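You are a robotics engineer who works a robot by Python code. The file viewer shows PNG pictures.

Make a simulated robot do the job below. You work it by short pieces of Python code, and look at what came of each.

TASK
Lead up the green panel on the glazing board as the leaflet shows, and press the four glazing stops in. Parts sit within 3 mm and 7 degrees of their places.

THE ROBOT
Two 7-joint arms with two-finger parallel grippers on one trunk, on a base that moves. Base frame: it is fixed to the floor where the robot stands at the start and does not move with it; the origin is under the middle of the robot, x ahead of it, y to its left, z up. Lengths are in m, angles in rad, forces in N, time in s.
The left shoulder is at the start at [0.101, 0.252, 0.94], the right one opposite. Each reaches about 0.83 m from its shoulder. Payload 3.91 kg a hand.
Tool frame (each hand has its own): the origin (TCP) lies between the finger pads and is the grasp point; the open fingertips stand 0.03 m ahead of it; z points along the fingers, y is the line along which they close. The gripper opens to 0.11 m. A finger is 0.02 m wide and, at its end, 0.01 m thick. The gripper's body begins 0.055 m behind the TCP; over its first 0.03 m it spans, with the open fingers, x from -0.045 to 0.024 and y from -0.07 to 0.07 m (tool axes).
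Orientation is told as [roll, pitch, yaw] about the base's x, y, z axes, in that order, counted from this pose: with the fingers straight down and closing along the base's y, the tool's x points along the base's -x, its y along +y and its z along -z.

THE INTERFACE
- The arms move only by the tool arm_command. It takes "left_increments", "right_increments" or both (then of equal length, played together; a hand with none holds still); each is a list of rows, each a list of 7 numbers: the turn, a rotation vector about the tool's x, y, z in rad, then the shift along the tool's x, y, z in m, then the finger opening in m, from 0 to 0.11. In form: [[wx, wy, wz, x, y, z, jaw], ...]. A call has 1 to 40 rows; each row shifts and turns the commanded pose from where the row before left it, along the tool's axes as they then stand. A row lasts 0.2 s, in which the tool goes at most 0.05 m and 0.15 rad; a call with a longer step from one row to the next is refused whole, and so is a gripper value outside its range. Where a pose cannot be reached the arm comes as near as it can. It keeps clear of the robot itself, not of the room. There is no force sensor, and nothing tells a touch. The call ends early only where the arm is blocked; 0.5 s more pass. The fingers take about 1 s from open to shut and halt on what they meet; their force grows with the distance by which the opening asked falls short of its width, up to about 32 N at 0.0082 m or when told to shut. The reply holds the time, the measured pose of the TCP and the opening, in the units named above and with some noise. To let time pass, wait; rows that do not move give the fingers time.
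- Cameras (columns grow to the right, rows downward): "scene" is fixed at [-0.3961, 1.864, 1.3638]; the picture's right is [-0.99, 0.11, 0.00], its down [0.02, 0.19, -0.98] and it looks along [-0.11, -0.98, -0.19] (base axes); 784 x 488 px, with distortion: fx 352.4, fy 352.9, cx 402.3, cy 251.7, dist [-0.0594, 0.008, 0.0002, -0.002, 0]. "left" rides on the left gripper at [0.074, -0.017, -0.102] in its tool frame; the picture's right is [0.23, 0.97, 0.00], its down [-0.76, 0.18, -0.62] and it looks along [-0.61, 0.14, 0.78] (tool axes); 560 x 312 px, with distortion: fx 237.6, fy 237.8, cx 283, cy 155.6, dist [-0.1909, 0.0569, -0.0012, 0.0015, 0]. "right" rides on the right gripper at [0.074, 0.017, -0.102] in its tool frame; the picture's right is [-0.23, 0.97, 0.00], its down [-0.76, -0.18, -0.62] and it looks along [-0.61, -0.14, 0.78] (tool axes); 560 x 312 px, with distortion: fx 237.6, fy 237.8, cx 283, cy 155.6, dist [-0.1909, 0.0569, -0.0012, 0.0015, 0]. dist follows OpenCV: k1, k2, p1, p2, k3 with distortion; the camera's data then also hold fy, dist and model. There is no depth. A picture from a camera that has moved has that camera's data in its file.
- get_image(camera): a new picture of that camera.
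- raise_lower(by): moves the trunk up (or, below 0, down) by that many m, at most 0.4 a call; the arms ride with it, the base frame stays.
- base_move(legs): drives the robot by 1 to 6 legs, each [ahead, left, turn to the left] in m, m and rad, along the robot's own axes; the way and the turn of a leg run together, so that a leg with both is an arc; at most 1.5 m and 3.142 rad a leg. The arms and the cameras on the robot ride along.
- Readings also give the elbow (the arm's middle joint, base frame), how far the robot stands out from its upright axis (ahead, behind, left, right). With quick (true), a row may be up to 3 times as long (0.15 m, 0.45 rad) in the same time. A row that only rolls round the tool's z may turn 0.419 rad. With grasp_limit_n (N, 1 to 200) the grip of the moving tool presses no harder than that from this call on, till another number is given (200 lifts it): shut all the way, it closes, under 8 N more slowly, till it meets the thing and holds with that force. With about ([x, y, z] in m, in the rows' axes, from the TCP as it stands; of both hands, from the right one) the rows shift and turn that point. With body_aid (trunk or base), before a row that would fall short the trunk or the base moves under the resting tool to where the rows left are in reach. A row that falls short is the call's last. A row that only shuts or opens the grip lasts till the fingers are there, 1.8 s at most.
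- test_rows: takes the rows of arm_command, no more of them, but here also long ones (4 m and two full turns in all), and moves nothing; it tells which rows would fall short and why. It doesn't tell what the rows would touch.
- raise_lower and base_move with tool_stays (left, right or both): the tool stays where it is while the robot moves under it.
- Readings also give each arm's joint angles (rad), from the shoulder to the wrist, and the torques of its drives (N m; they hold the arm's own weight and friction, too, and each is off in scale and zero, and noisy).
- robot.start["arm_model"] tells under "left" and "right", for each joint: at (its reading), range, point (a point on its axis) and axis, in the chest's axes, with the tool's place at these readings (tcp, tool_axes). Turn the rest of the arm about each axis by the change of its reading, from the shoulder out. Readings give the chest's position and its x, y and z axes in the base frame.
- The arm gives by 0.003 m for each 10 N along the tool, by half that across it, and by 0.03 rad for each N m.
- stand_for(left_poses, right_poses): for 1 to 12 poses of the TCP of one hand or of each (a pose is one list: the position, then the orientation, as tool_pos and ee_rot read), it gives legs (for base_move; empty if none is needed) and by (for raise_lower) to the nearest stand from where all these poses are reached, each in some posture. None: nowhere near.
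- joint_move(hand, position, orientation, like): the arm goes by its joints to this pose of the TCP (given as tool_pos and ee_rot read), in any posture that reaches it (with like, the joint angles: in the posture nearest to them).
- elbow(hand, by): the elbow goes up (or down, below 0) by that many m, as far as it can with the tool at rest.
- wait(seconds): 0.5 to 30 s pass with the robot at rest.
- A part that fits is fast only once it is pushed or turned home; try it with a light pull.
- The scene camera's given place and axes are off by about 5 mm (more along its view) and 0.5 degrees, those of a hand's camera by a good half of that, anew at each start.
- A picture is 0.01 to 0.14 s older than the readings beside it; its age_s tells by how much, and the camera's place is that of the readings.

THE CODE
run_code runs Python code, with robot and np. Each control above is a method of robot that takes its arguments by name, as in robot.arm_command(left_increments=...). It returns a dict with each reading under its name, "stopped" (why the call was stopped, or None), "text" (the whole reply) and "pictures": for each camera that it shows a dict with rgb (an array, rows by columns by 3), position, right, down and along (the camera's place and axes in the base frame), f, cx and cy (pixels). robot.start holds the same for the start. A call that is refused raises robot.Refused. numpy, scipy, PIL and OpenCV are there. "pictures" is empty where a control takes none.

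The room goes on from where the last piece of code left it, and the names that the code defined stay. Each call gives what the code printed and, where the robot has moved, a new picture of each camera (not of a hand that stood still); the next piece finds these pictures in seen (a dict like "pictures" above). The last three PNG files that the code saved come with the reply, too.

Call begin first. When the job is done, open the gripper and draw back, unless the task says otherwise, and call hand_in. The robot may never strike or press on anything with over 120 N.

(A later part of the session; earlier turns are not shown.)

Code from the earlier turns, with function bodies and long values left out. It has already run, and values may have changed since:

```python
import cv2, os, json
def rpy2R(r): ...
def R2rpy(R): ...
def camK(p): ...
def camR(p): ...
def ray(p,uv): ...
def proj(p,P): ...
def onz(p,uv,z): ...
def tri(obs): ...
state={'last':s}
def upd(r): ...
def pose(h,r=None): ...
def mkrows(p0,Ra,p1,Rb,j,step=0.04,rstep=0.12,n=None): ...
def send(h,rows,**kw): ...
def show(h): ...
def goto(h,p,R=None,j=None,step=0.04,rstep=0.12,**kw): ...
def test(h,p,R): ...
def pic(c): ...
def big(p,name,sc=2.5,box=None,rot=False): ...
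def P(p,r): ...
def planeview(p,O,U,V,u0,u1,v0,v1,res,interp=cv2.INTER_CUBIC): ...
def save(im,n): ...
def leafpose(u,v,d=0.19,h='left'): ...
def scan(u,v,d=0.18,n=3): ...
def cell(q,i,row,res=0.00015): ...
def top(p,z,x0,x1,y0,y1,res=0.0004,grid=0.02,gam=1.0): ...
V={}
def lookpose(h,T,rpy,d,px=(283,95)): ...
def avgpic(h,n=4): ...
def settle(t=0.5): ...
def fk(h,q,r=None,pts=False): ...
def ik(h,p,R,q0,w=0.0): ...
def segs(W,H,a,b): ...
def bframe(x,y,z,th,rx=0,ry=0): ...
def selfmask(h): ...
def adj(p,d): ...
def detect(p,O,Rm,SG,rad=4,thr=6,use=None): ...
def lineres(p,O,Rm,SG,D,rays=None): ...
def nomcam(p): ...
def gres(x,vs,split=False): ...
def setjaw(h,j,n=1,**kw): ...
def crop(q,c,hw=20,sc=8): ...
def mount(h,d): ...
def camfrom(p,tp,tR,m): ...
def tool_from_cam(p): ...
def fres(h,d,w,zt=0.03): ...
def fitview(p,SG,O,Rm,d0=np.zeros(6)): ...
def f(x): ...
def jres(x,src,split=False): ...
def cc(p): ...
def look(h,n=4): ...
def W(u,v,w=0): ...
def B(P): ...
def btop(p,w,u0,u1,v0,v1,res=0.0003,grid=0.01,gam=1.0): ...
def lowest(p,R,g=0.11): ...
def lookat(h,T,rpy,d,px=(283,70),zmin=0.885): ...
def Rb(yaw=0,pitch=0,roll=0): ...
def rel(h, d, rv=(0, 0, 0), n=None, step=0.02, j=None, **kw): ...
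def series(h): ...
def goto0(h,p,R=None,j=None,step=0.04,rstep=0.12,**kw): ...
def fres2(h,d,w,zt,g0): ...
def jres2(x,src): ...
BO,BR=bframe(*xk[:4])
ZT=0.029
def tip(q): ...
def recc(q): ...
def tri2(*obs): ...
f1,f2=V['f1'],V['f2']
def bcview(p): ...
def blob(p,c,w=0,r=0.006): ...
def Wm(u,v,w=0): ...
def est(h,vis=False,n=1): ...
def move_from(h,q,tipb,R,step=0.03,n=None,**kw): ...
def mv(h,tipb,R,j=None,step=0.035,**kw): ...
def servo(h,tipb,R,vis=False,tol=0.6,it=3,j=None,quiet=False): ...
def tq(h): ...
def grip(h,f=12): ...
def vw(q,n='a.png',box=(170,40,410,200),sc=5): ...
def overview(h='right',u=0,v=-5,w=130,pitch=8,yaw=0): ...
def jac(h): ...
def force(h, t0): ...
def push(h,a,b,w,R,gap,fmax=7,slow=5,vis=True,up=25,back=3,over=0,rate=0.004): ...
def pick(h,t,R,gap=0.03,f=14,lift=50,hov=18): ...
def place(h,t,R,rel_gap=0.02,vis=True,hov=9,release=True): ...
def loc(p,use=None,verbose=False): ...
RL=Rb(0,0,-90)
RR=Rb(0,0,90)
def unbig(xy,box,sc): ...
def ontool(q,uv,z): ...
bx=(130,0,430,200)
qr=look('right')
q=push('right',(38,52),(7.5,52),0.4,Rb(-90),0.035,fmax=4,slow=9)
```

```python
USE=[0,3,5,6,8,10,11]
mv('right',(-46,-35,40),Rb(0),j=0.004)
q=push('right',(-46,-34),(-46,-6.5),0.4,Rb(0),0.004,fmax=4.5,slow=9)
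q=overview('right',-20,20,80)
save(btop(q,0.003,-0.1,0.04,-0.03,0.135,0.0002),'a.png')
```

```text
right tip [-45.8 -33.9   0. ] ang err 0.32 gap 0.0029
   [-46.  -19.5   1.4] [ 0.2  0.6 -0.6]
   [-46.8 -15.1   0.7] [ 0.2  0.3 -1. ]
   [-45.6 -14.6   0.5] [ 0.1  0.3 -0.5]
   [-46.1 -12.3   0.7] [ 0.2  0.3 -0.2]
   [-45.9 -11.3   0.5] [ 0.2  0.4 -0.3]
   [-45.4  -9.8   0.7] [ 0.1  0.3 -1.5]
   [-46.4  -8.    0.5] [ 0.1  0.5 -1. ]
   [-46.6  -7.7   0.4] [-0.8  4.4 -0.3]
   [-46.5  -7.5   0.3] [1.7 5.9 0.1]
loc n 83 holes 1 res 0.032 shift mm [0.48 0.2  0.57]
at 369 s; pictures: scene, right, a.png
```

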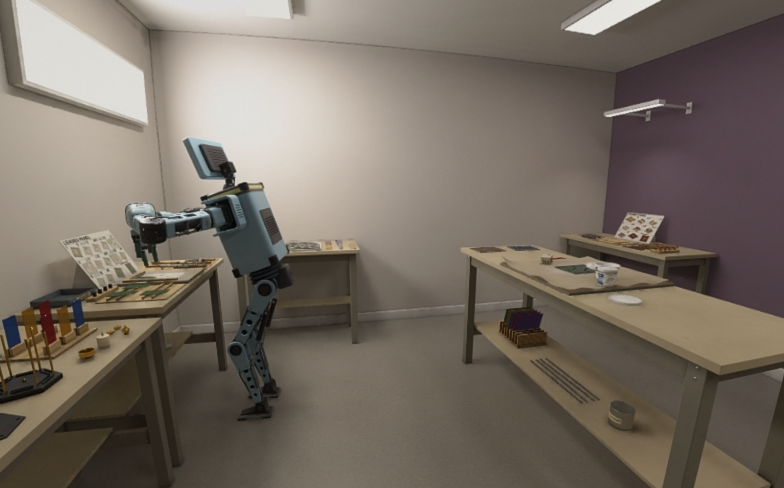

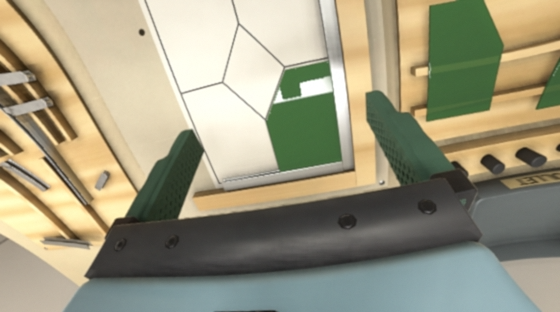

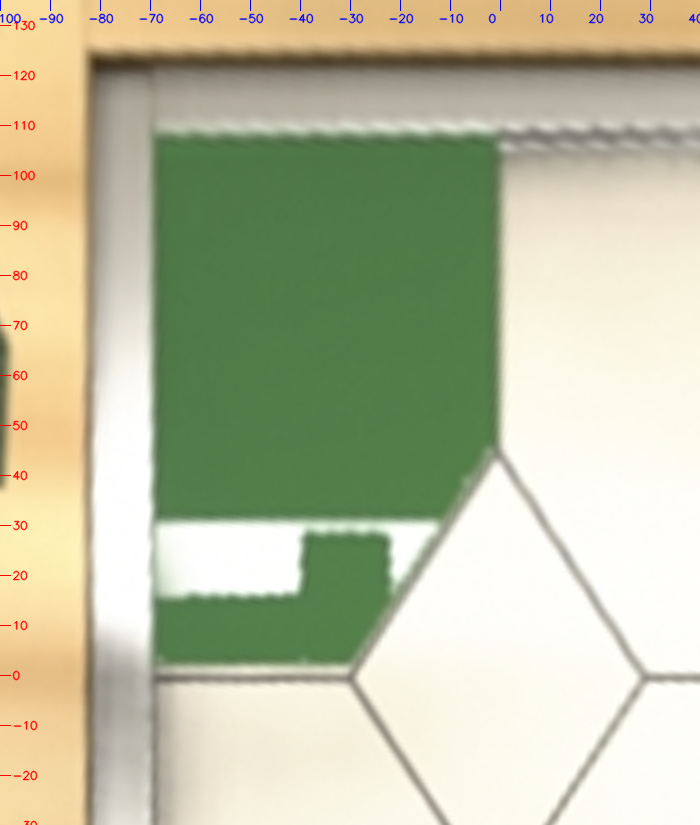

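```python
def rew(p,w0,u,v,w1):
    d=Wm(u,v,w0)-p['position'];X=p['position']+d*(BO[2]+w1/1000-p['position'][2])/d[2];return B(X)*1000
print(rew(f1,4,239,70,-5.5),rew(f1,4,269,89,-5.5))
mv('right',(150,40,90),Rb(-100),j=0.03)
print(test('right',Wm(251,82,60),Rb(-200)))
mv('right',(220,70,70),Rb(-170))
mv('right',(251,82,30),Rb(-238));settle();show('right')
q=look('right');V['e1']=q
save(btop(q,-0.0055,0.21,0.31,0.04,0.13,0.00015),'a.png')
```

```text
[234.9343  71.8116  -5.5   ] [266.1417  91.5763  -5.5   ]
every row is in reach
right [ 0.8377 -0.3954  0.9204] [  0.4  -0.2 128.7] gap 0.0295 q [1.613, 0.468, -1.389, 1.21, -1.819, 1.539, 1.623]
at 379 s; pictures: scene, right, a.png
```

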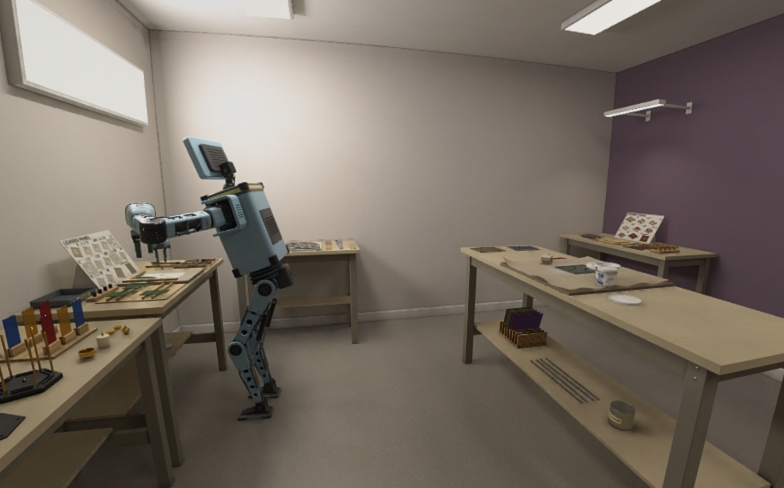

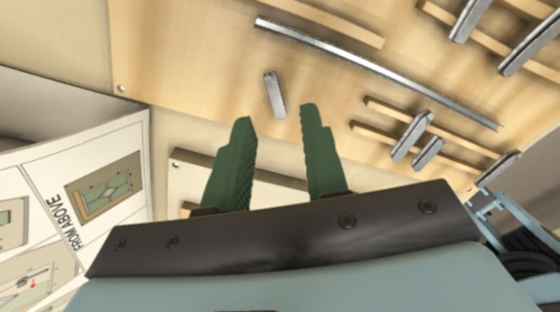

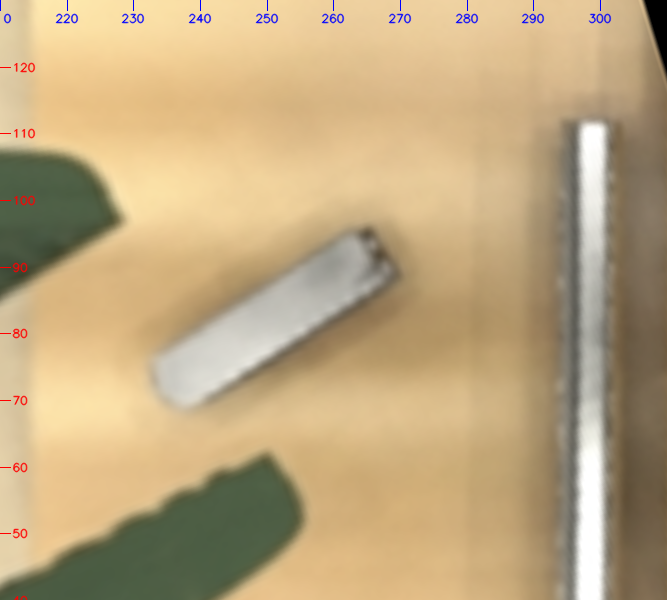

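```python
def descend(h,t,R,vis=False,hov=12,fz=2.5):
    t=np.array(t,float)
    q=servo(h,t+[0,0,hov],R,it=2,quiet=True,vis=vis);t0=tq(h)
    move_from(h,q,t+[0,0,2],R,0.005);q=est(h,vis)
    for i in range(4):
        F=force(h,t0);e=tip(q)-t
        if F[2]<-fz or (np.abs(e[:2]).max()<0.9 and abs(e[2])<0.5): break
        move_from(h,q,t,R,0.003);q=est(h,vis)
    print('down at',tip(q).round(1),'F',force(h,t0));return q
def pick(h,t,R,gap=0.03,f=14,lift=50,hov=14):
    t=np.array(t,float)
    mv(h,t+[0,0,hov+15],R,j=gap)
    descend(h,t,R,hov=hov)
    grip(h,f);q=look(h);state['gq']=q;print('gripped at',tip(q).round(1))
    if lift:
        rel(h,[0,0,0.012],step=0.006);rel(h,[0,0,lift/1000-0.012]);print('gap',state['last'][h+'_finger_gap'])
def ttop(q,z,x0=-40,x1=60,y0=-30,y1=30,res=0.12):
    # view in the tool frame: up = -x (away from the camera), right = -y
    O=q['tp']+q['tR'][:,2]*z/1000
    im=planeview(q,O,-q['tR'][:,1],-q['tR'][:,0],-y1/1000,-y0/1000,-x1/1000,-x0/1000,res/1000).copy()
    for x in np.arange(np.ceil(x0/10)*10,x1,10):
        r=int(round((x-x0)/res));cv2.line(im,(0,r),(10,r),(255,0,0),1);cv2.putText(im,'%d'%x,(12,r+4),0,0.4,(255,0,0),1,cv2.LINE_AA)
    for y in np.arange(np.ceil(y0/10)*10,y1,10):
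        c=int(round((y1-y)/res));cv2.line(im,(c,0),(c,10),(0,0,255),1);cv2.putText(im,'%d'%y,(c-12,22),0,0.4,(0,0,255),1,cv2.LINE_AA)
    return im
pick('right',(249.8,81.5,-12),Rb(-237),gap=0.026)
mv('right',(150,30,50),Rb(-165));mv('right',(-46,-24,25),Rb(-90))
q=servo('right',(-46,-24,10),Rb(-90),vis=True)
save(np.hstack([ttop(state['gq'],22.5,-30,50),ttop(look('right'),22.5,-30,50)]),'a.png')
```

```text
down at [250.   81.7 -11.7] F [ 0.   0.2 -0.1]
gap 0.0084
gripped at [250.2  81.7 -11.6]
gap 0.0084
right tip [-45.8 -24.2  10. ] ang err 0.32 gap 0.0084
at 394 s; pictures: scene, right, a.png
```

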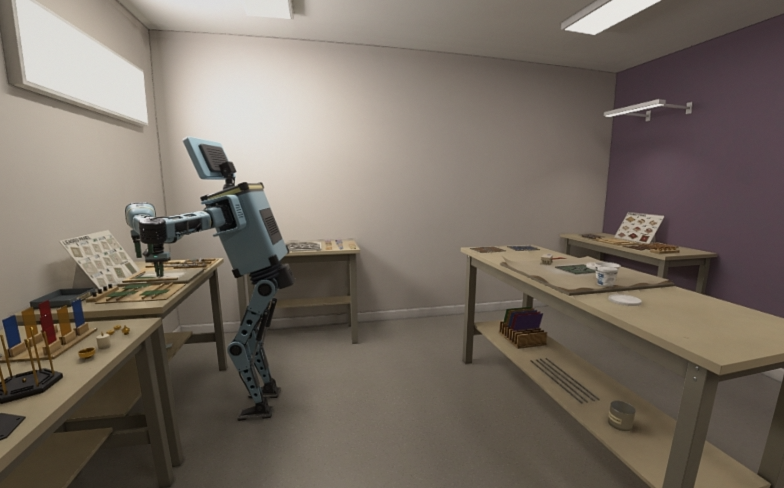

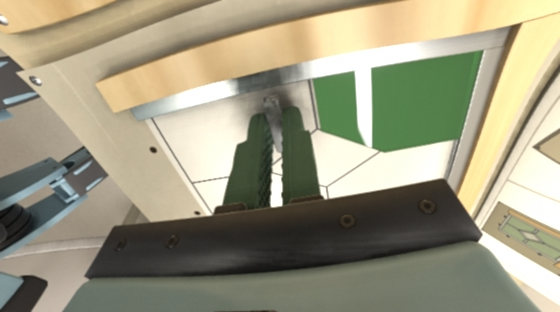

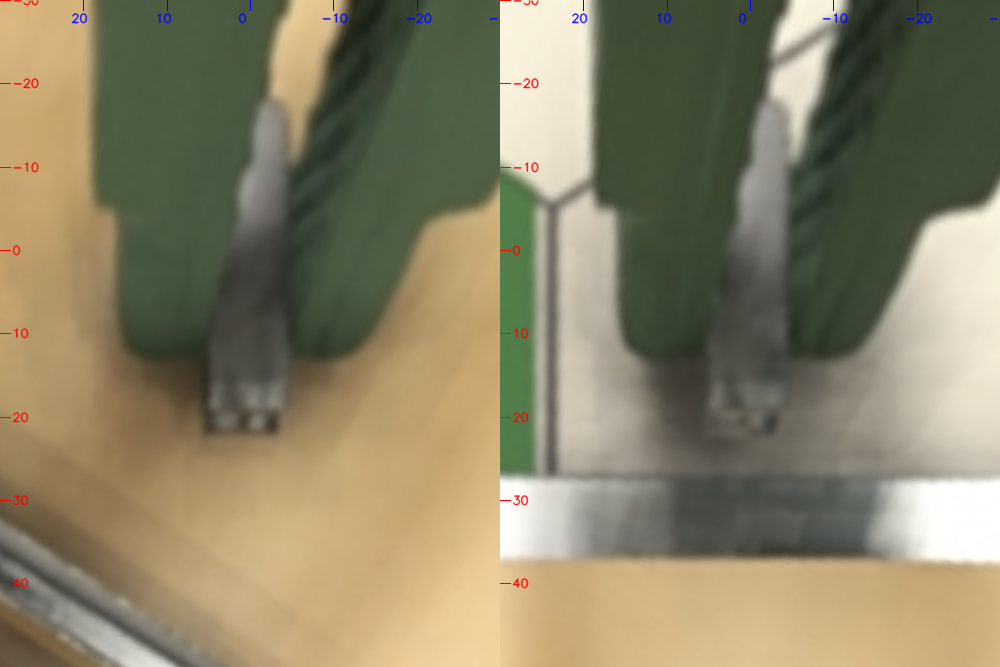

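```python
def place(h,t,R,rel_gap=0.017,vis=True,hov=9,release=True,up=32):
    t=np.array(t,float)
    q=servo(h,t+[0,0,hov],R,vis=vis,it=2);t0=tq(h)
    move_from(h,q,t+[0,0,3],R,0.004);q=servo(h,t+[0,0,3],R,vis=vis,it=2,tol=0.5,quiet=True) if force(h,t0)[2]>-2 else est(h,vis)
    print(tip(q).round(1),force(h,t0))
    for i in range(4):
        if tip(q)[2]<t[2]+0.4 or force(h,t0)[2]<-2.5: break
        tg=t.copy();tg[2]=max(t[2],tip(q)[2]-2)
        move_from(h,q,tg,R,0.002);q=est(h,vis);print(tip(q).round(1),force(h,t0))
    if release:
        setjaw(h,rel_gap);rel(h,[0,0,0.012],step=0.006);rel(h,[0,0,up/1000-0.012])
    return q
place('right',(-49,-22,0.2),Rb(-90))
mv('right',(-49,-42,40),Rb(0),j=0.008);settle()
q=est('right',True,3);save(btop(q,0.0065,-0.09,0.0,-0.06,0.03,0.00012),'a.png')
```

```text
right tip [-49.6 -21.6  10. ] ang err 0.50 gap 0.0084
[-49.7 -21.4   3.5] [-0.3 -0.  -0.2]
[-48.6 -22.1   1.2] [-0.4  0.5 -0.7]
[-48.6 -22.8   0.6] [-0.5 -0.4 -2.2]
[-49.2 -22.2   0.6] [-1.   0.3 -3.5]
at 405 s; pictures: scene, right, a.png
```

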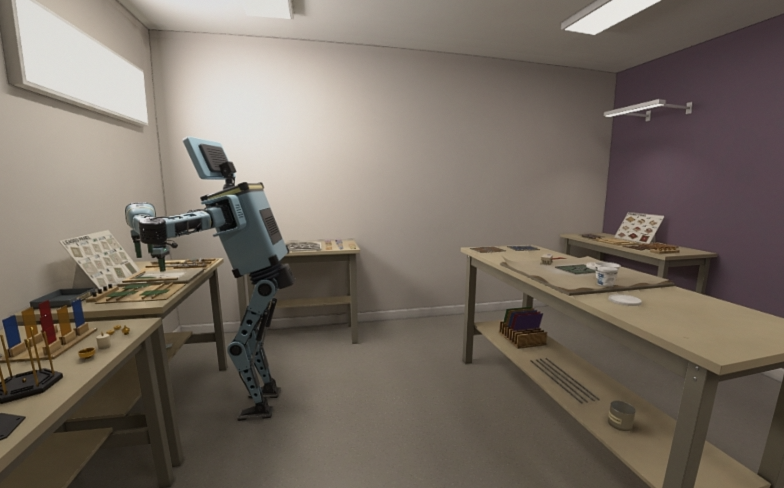

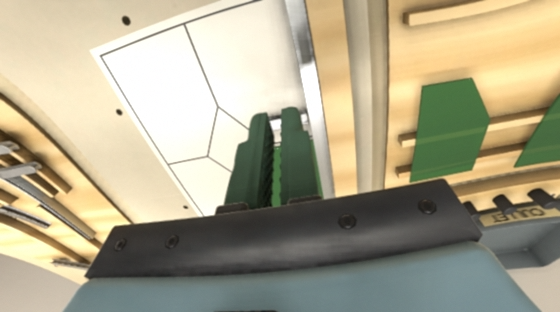

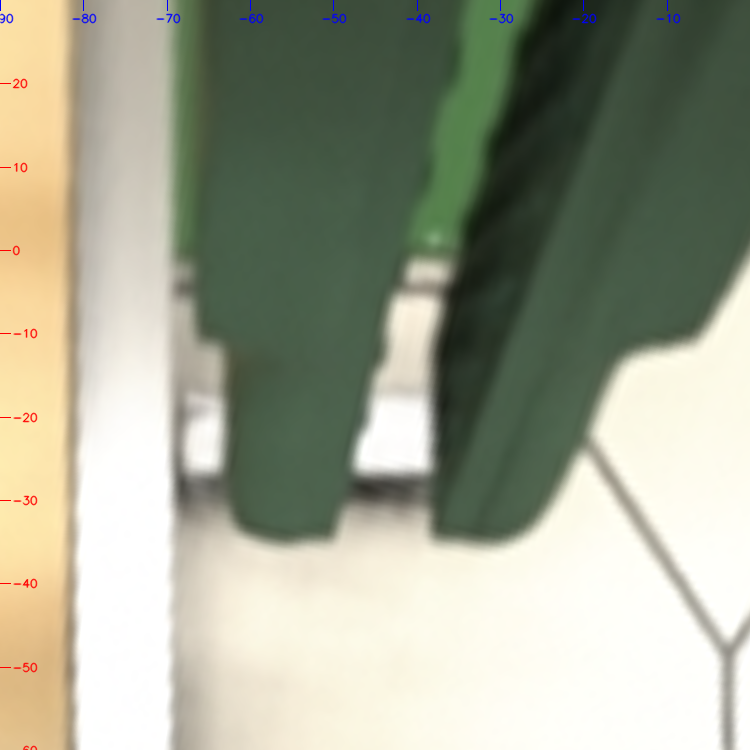

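```python
q=push('right',(-49.5,-41),(-49.5,-12),0.4,Rb(0),0.006,fmax=4,slow=7)
q=overview('right',-20,10,60)
save(btop(q,0.0065,-0.1,0.04,-0.03,0.135,0.0002),'a.png')
```

```text
right tip [-48.8 -41.3   0.8] ang err 0.35 gap 0.0075
   [-50.  -27.3  -0.2] [-0.6  3.  -2. ]
   [-48.7 -18.5  -0.2] [-0.1  0.7 -1.9]
   [-49.6 -16.4  -0.1] [-0.1  0.8  0.2]
   [-50.3 -15.1  -0. ] [0.1 0.1 0.4]
   [-49.1 -13.4   1.1] [0.4 0.3 1.1]
   [-48.9 -13.4   0.3] [-0.3  1.  -0.7]
   [-49.5 -13.1   0.4] [-0.1  4.4  0.7]
loc n 82 holes 1 res 0.020 shift mm [0.25 0.07 0.48]
at 416 s; pictures: scene, right, a.png
```

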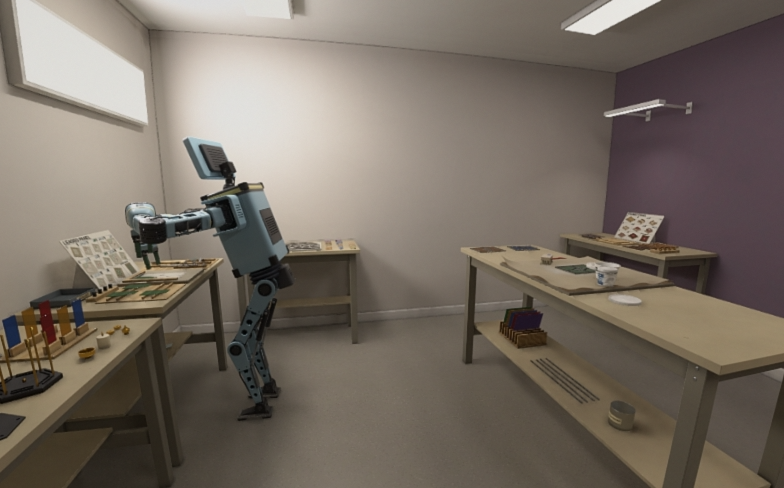

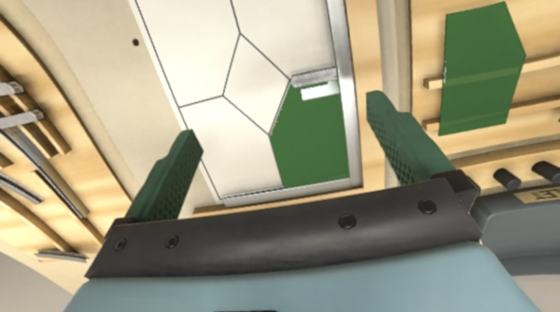

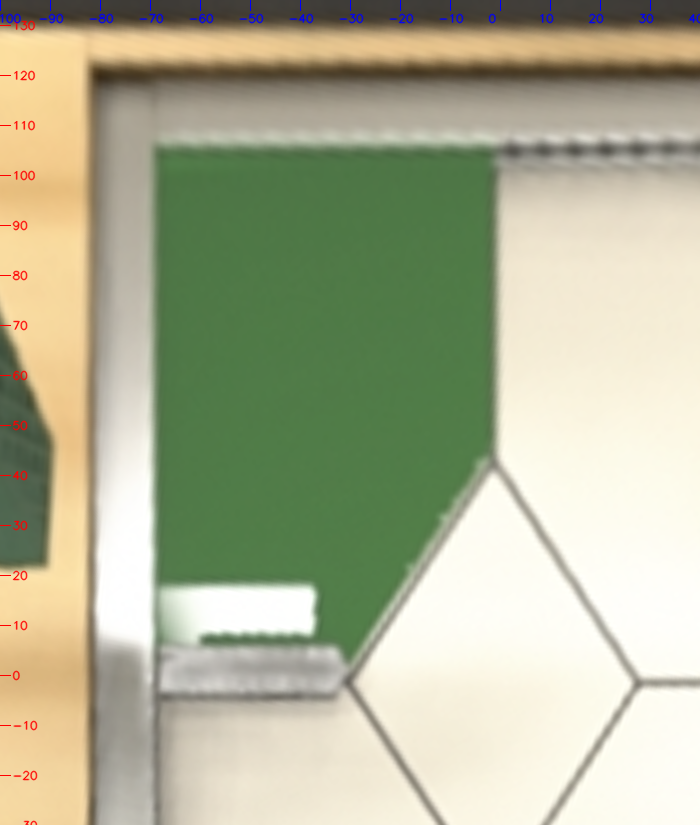

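```python
mv('right',(200,0,80),Rb(-60),j=0.026)
mv('right',(367,-15,35),Rb(-84));settle()
q=look('right');save(btop(q,0.006,0.32,0.42,-0.05,0.02,0.00013),'a.png')
```

```text
at 421 s; pictures: scene, right, a.png
```

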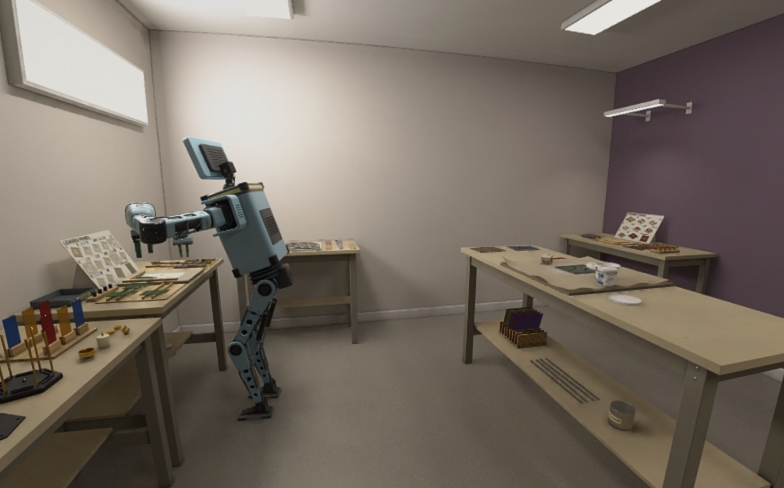

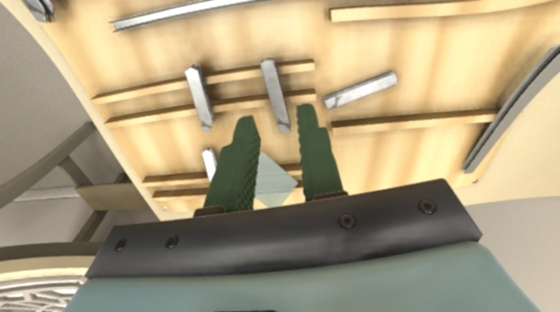

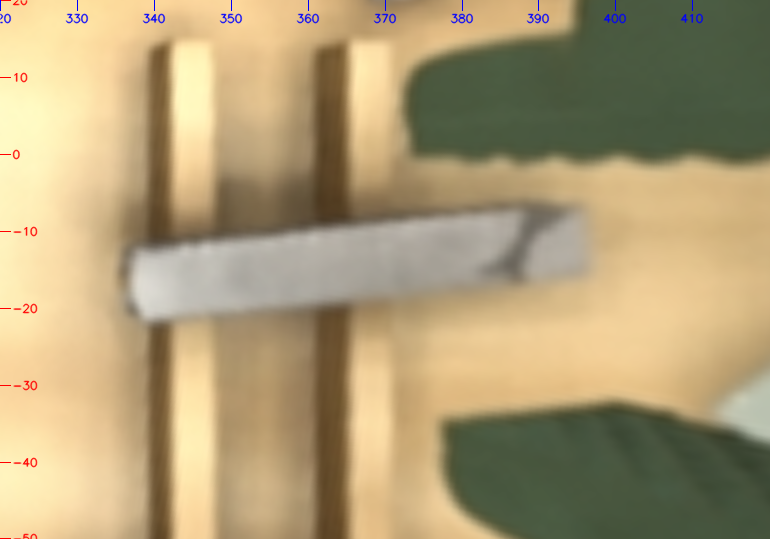

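```python
pick('right',(366.6,-13.9,-2),Rb(-84),gap=0.024)
mv('right',(150,50,50),Rb(-30));mv('right',(23,72,25),Rb(0))
q=servo('right',(23,72,10),Rb(0),vis=True)
save(np.hstack([ttop(state['gq'],22.5,-40,50,res=0.15),ttop(look('right'),22.5,-40,50,res=0.15)]),'a.png')
```

```text
down at [365.9 -14.3  -0.4] F [-1.3 -1.1 -5.7]
gap 0.0091
gripped at [366.1 -16.1   0.1]
gap 0.0091
right tip [24.4 72.1 10.9] ang err 0.47 gap 0.0091
at 434 s; pictures: scene, right, a.png
```

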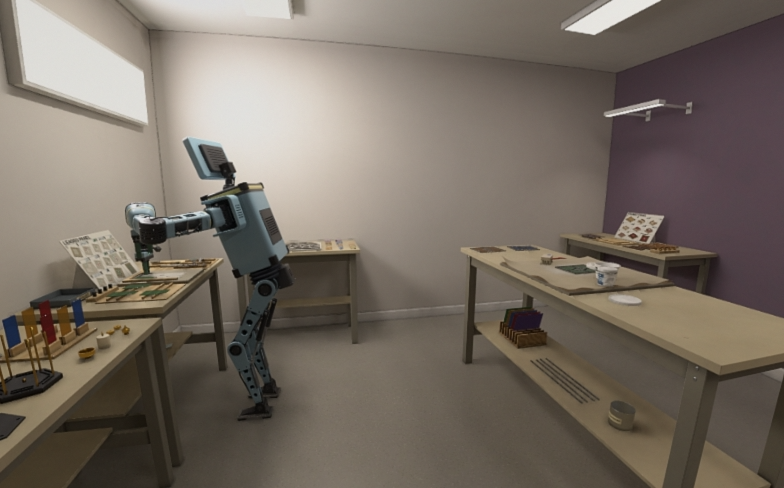

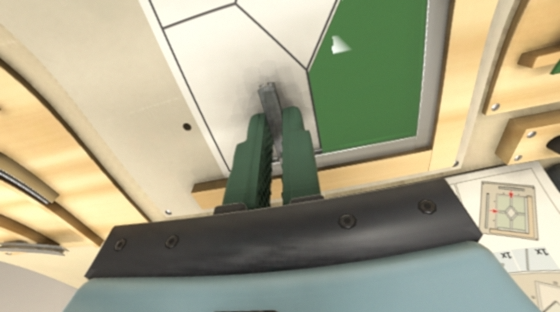

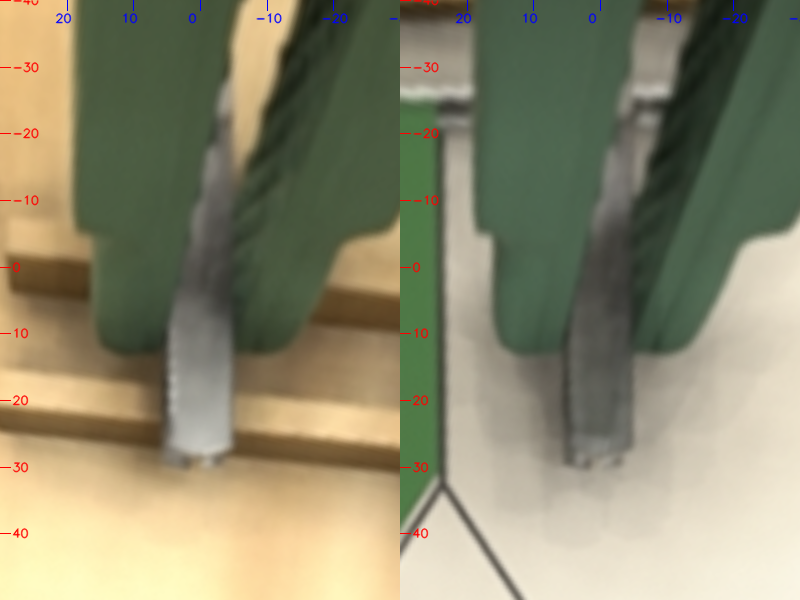

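```python
place('right',(23,74.6,0.2),Rb(0))
mv('right',(45,75,45),Rb(-90),j=0.025);settle()
q=est('right',True,3);save(btop(q,0.007,-0.03,0.07,0.03,0.125,0.00013),'a.png')
```

```text
right tip [23.4 74.8  9.9] ang err 0.40 gap 0.0091
[22.6 74.   2.7] [-0.  -0.  -0.3]
[23.  74.1  0.7] [-0.2 -0.1  0.1]
[23.2 75.3 -0.1] [ 0.  -0.3 -0.6]
at 444 s; pictures: scene, right, a.png
```

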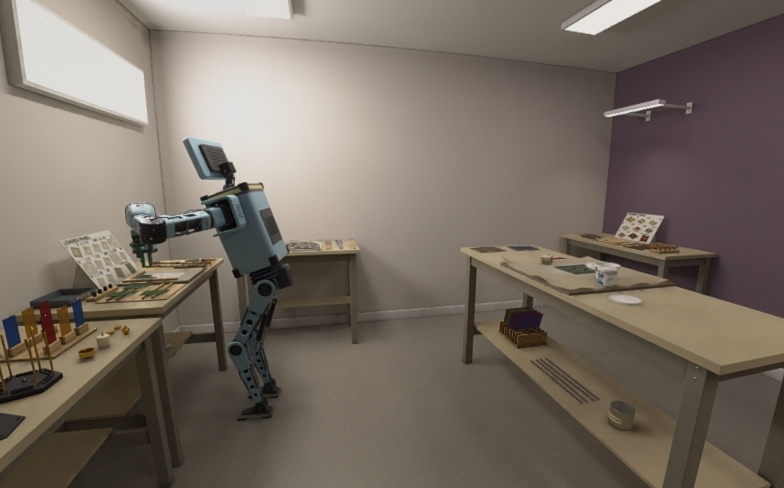

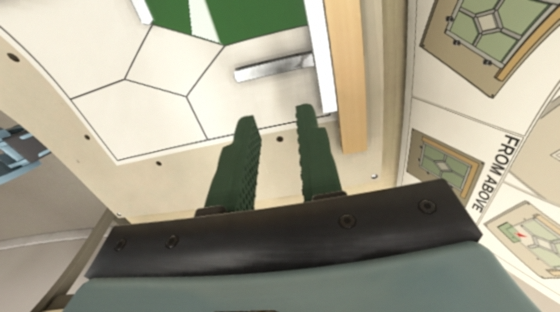

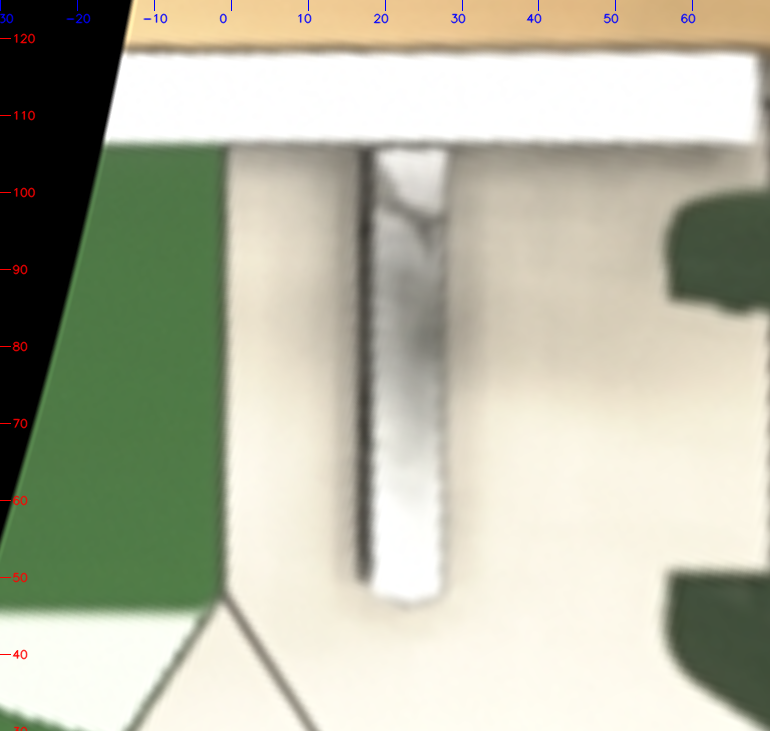

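```python
q=push('right',(43,75.5),(12.5,75.5),0.4,Rb(-90),0.02,fmax=4,slow=7)
save(btop(q,0.007,-0.05,0.05,0.02,0.125,0.00015),'b.png')
mv('right',(-10,20,60),Rb(0));
q=overview('right',-20,20,70)
save(btop(q,0.007,-0.1,0.04,-0.03,0.135,0.0002),'a.png')
```

```text
right tip [42.6 76.   0.2] ang err 0.23 gap 0.0195
   [30.2 75.3  0.1] [-2.5 -0.4 -2.6]
   [16.6 75.2  0.1] [-2.  -0.9 -3.2]
   [15.6 75.2  0.1] [-0.6 -0.5  0.1]
   [15.3 76.   0.1] [ 0.3 -0.8  1.2]
   [14.2 76.3  0.3] [ 0.3 -0.7  1. ]
   [13.4 75.4  2.2] [-2.2 -1.4 -1.2]
   [13.6 75.   0.6] [-4.7 -1.6 -2.7]
loc n 82 holes 1 res 0.031 shift mm [ 0.93 -0.42  0.1 ]
at 458 s; pictures: scene, right, b.png, a.png
```

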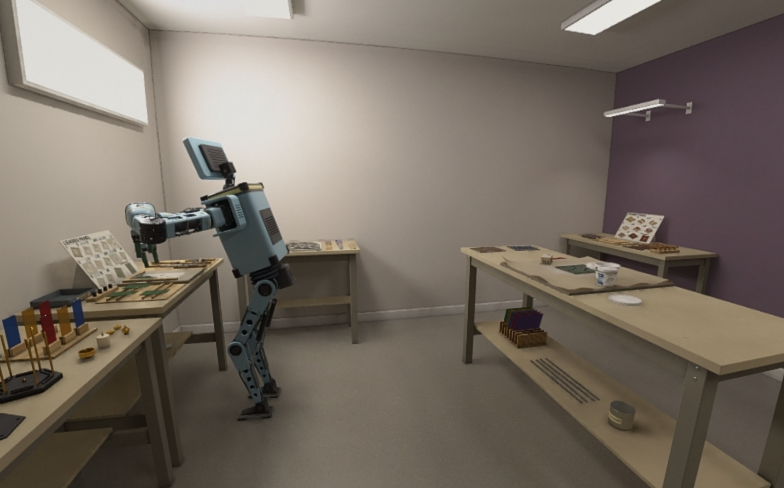

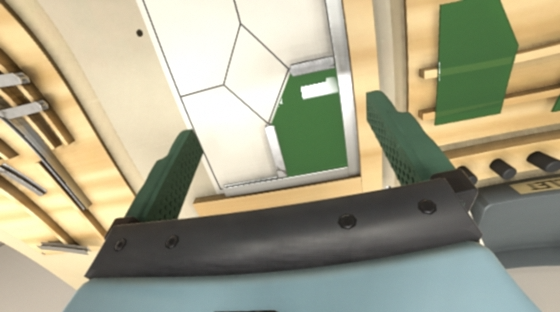

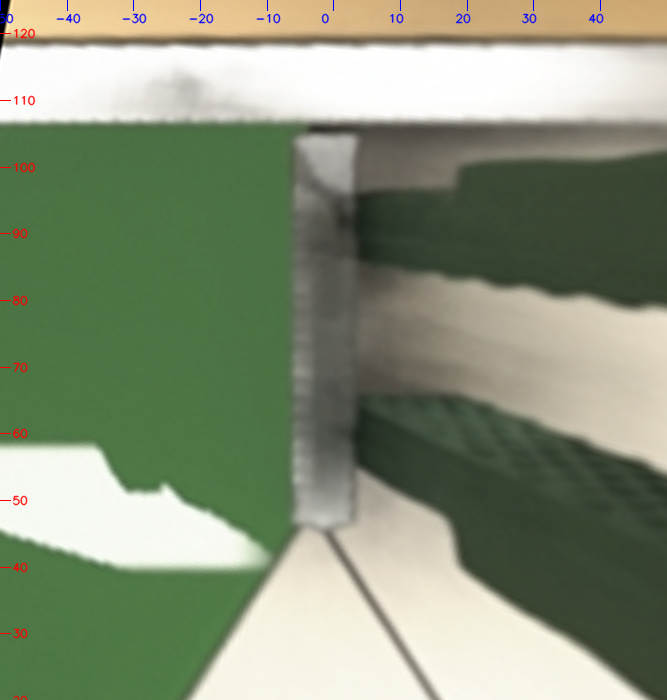

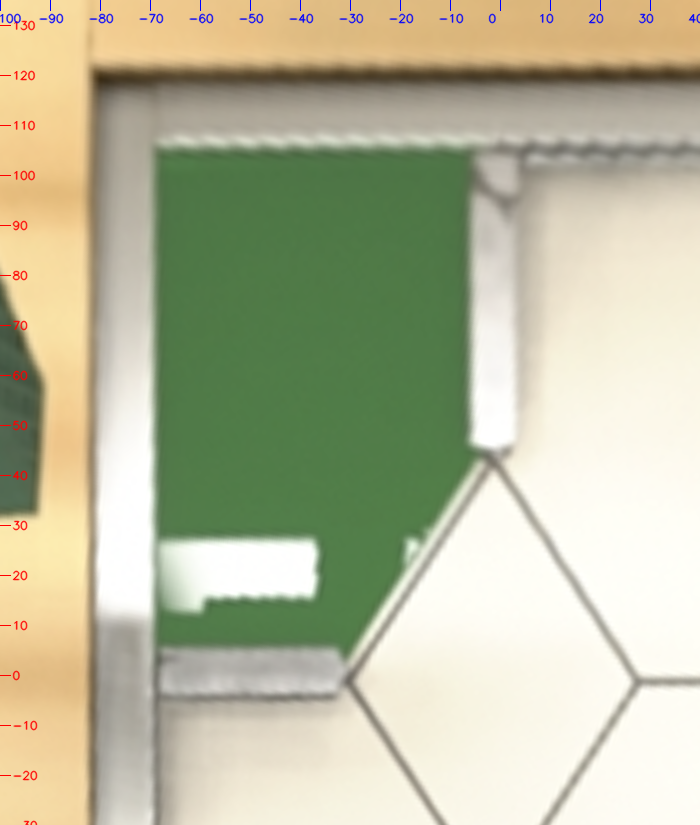

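```python
mv('right',(200,-40,80),Rb(-60),j=0.024)
mv('right',(362,-72,35),Rb(-93));settle()
q=look('right');save(btop(q,0.007,0.32,0.41,-0.1,-0.04,0.0001),'a.png')
```

```text
at 463 s; pictures: scene, right, a.png
```

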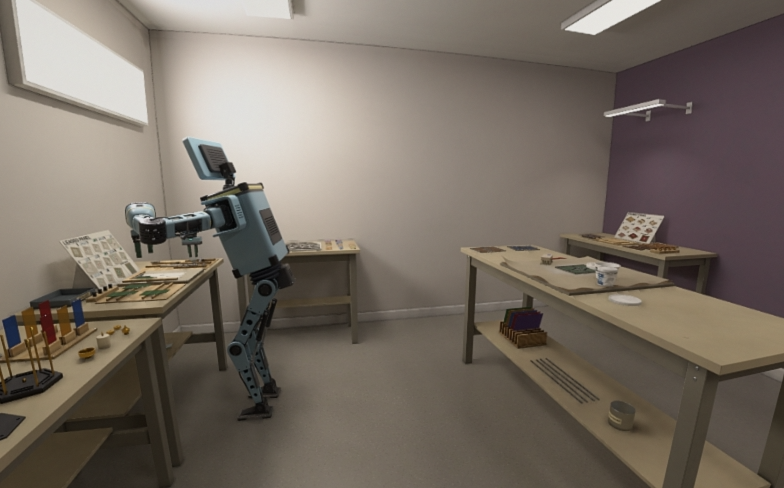

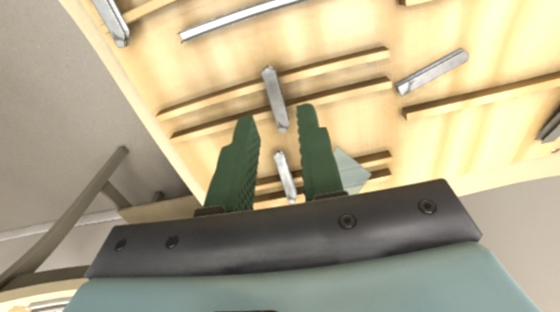

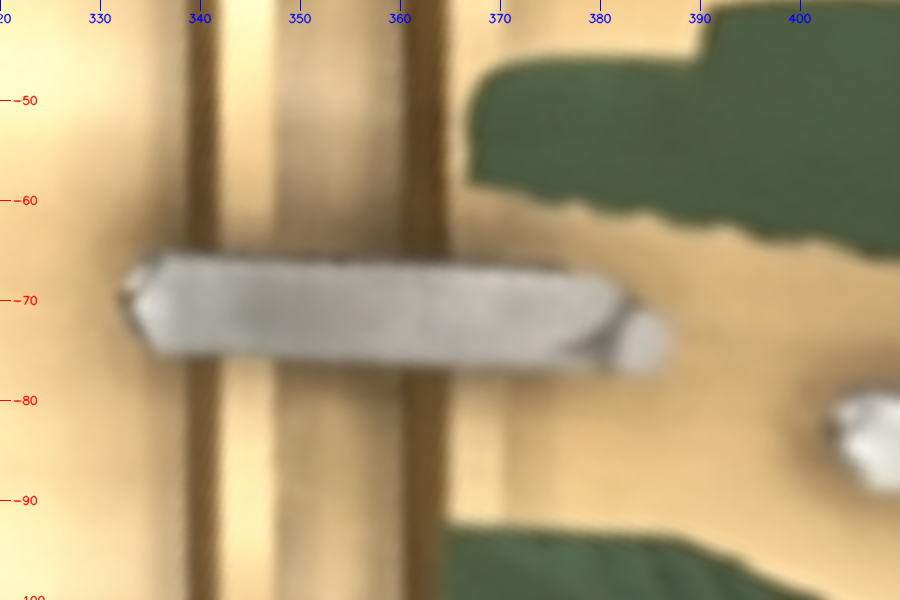

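```python
pick('right',(346,-71,-0.3),Rb(-92.7),gap=0.022)
mv('right',(220,-70,140),Rb(0))
HO2=np.array([30,-70,160.])
print(test('right',Wm(*HO2)-RR[:,2]*ZT,RR))
mv('right',HO2+[40,0,0],RR,step=0.03);qr=servo('right',HO2,RR)
mv('left',HO2+[-70,24,0],RL,j=0.03);ql=servo('left',HO2+[-25,24,0],RL)
ql=look('left');qr=look('right')
save(np.hstack([ttop(state['gq'],22,-50,30,res=0.15),ttop(qr,22,-50,30,res=0.15),ttop(ql,54,-40,60,res=0.1875)]),'a.png')
```

```text
down at [346.8 -70.3  -0.4] F [-0.9 -1.1 -3.2]
gap 0.0089
gripped at [345.9 -72.5   0.4]
gap 0.0089
every row is in reach
right tip [ 30.  -69.2 159.6] ang err 0.18 gap 0.0088
left tip [  5.7 -45.6 160. ] ang err 0.19 gap 0.0302
at 486 s; pictures: scene, right, left, a.png
```

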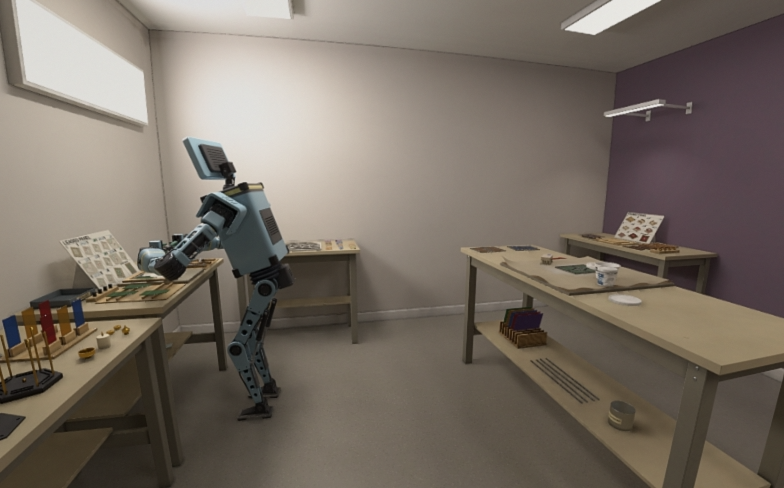

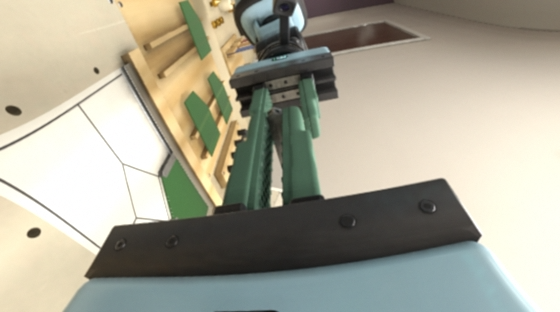

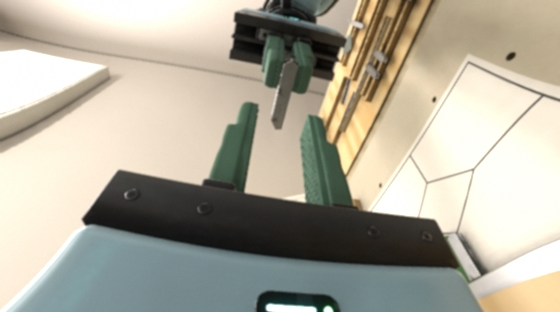

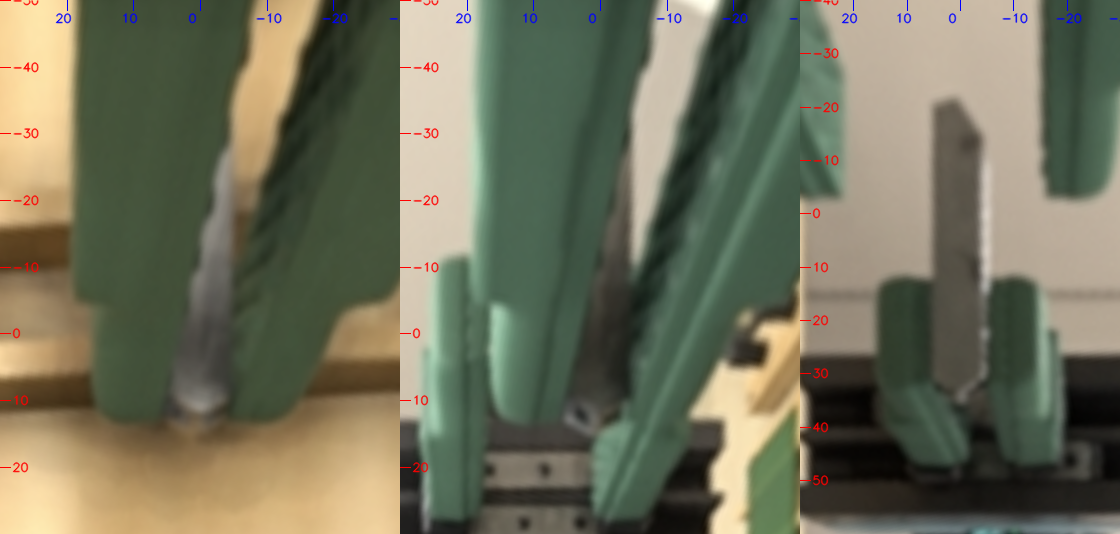

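```python
def overlay(q,pts,box,sc,n,polys=()):
    im=cv2.resize(q['rgb'][box[1]:box[3],box[0]:box[2]],None,fx=sc,fy=sc,interpolation=cv2.INTER_CUBIC)[::-1,::-1].copy()
    def T(P):
        uv=proj(q,P);return np.c_[(box[2]-uv[:,0]-0.5)*sc,(box[3]-uv[:,1]-0.5)*sc]
    if len(pts):
        for x,y in T(pts): cv2.circle(im,(int(x),int(y)),3,(255,0,0),-1)
    for P_ in polys: cv2.polylines(im,[T(P_).round().astype(np.int32)],True,(255,0,0),1,cv2.LINE_AA)
    if n: save(im,n)
    return im
def tw(q,X): return q['tp']+np.array(X,float).reshape(-1,3)/1000@q['tR'].T
DL=np.array([(26.5,0),(24,4.5),(-19.5,4.5),(-26.5,0),(-25.2,-4.5),(24,-4.5)])
overlay(ql,tw(qr,[(a,b,29) for a in(-9.7,9.7) for b in(-5.5,5.5)]),(240,30,340,140),8,'a.png',[tw(qr,np.c_[DL+[-14.5,0],np.full(6,29)])])
```

```text
at 486 s; pictures: a.png
```

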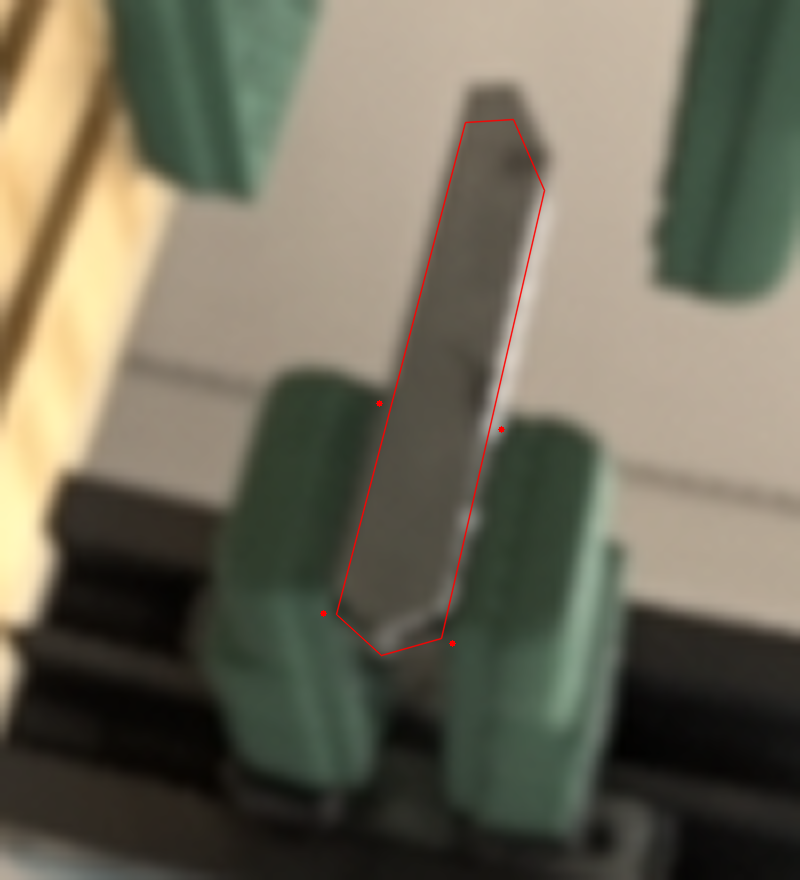

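```python
mv('left',HO2+[-25,60,0],RL);settle();qa=look('left')
mv('left',HO2+[-25,-15,0],RL,j=0.05);settle();qb=look('left')
def cropat(q,P,hw,hh,sc,polys=(),pts=()):
    c=proj(q,P)[0].round().astype(int);box=(max(0,c[0]-hw),max(0,c[1]-hh),0,0);box=(box[0],box[1],box[0]+2*hw,box[1]+2*hh)
    return overlay(q,pts,box,sc,None,polys),box
Pc=tw(qr,[-14,0,29])[0]
ims=[cropat(q,Pc,25,50,8) for q in(qa,ql,qb)]
save(np.hstack([i[0] for i in ims]),'a.png');print([i[1] for i in ims])
```

```text
[(np.int64(272), 0, np.int64(322), 100), (np.int64(258), np.int64(43), np.int64(308), np.int64(143)), (np.int64(248), np.int64(88), np.int64(298), np.int64(188))]
at 489 s; pictures: scene, left, a.png
```

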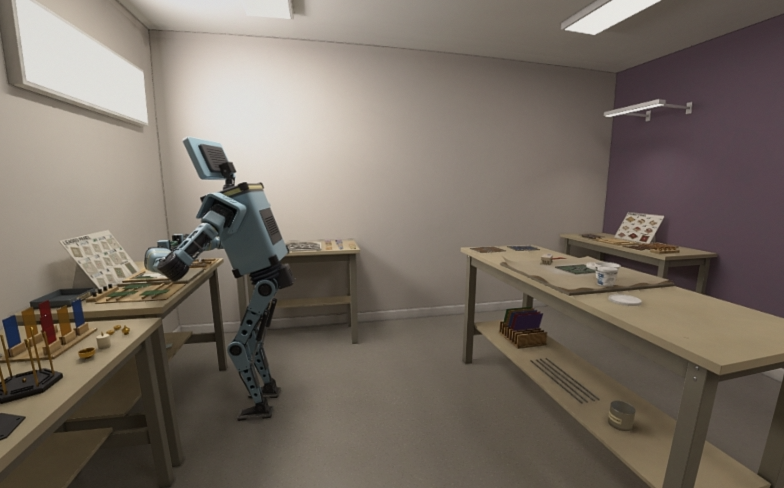

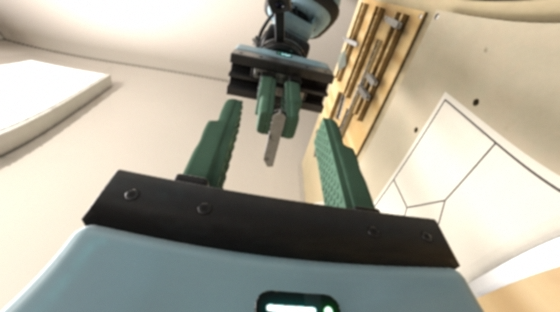

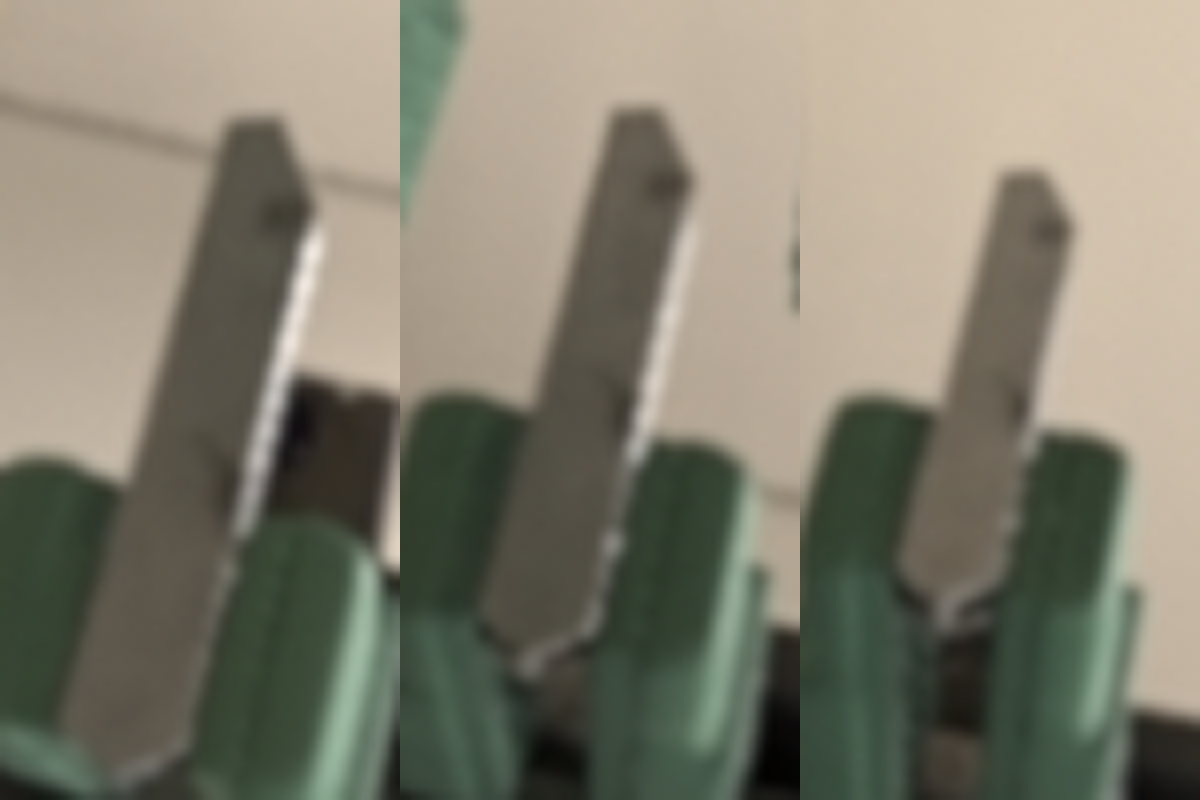

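```python
def tri3(qs,ims,xys,sc=8,w=400):
    return tri([(q,unbig([(xy[0]-w*i,xy[1])],im[1],sc)[0]) for i,(q,im,xy) in enumerate(zip(qs,ims,xys))])
qs=(qa,ql,qb)
for n,xy in (('far tip',[(280,116),(660,106),(1043,170)]),('far sh',[(228,120),(613,108),(1001,172)]),('near tip',[(112,778),(520,662),(938,603)]),('finger',[(45,458),(450,393),(870,396)])):
    X,e=tri3(qs,ims,xy);print(n,B(X)*1000,(X-qr['tp'])@qr['tR']*1000,e)
```

```text
far tip [ 29.7977 -24.5822 159.371 ] [-44.7606  -0.6167  29.1672] [array([-0.3,  0.1]), array([ 0.2, -0.4]), array([0.1, 0.2])]
far sh [ 29.6277 -26.0347 154.9528] [-43.3105  -5.0358  29.3362] [array([-0.2,  0.2]), array([ 0.2, -0.5]), array([-0. ,  0.2])]
near tip [ 30.4556 -79.846  159.5086] [10.5048 -0.5029 28.6677] [array([0.4, 0. ]), array([-0.5,  0.1]), array([ 0.1, -0.1])]
finger [ 31.1932 -57.6445 147.4492] [-11.6997 -12.5515  27.8524] [array([0.3, 0.2]), array([-0.4, -0.3]), array([0.1, 0.1])]
at 489 s; pictures: none, as the robot has not moved
```

```python
def handover(giver,taker,t,R,gap=0.026,back=-1,f=14,ok=(0.0075,0.0105),gopen=0.03):
    t=np.array(t,float);zb=R[:,2]@BR
    mv(taker,t-zb*25,R,j=gap)
    servo(taker,t-zb*15,R,it=2,quiet=True)
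    servo(taker,t,R,it=3,tol=0.6)
    t0=tq(taker);grip(taker,f);print('F',force(taker,t0))
    g=state['last'][taker+'_finger_gap']
    if not ok[0]<g<ok[1]: print('BAD GAP');return False
    setjaw(giver,gopen);rel(giver,BR@zb*0.02,step=0.01);rel(giver,BR@zb*0.05);print('gap after',state['last'][taker+'_finger_gap']);return True
handover('right','left',(38.3,-45,159.7),RL)
ql=look('left');qr=look('right')
save(np.hstack([ttop(ql,21,-40,60,res=0.15),ttop(qr,29+61,-60,40,res=0.15)]),'a.png')
```

```text
left tip [ 38.3 -45.6 160.6] ang err 0.34 gap 0.0257
gap 0.009
F [-0.2  0.  -0.2]
gap after 0.009
at 498 s; pictures: scene, right, left, a.png
```

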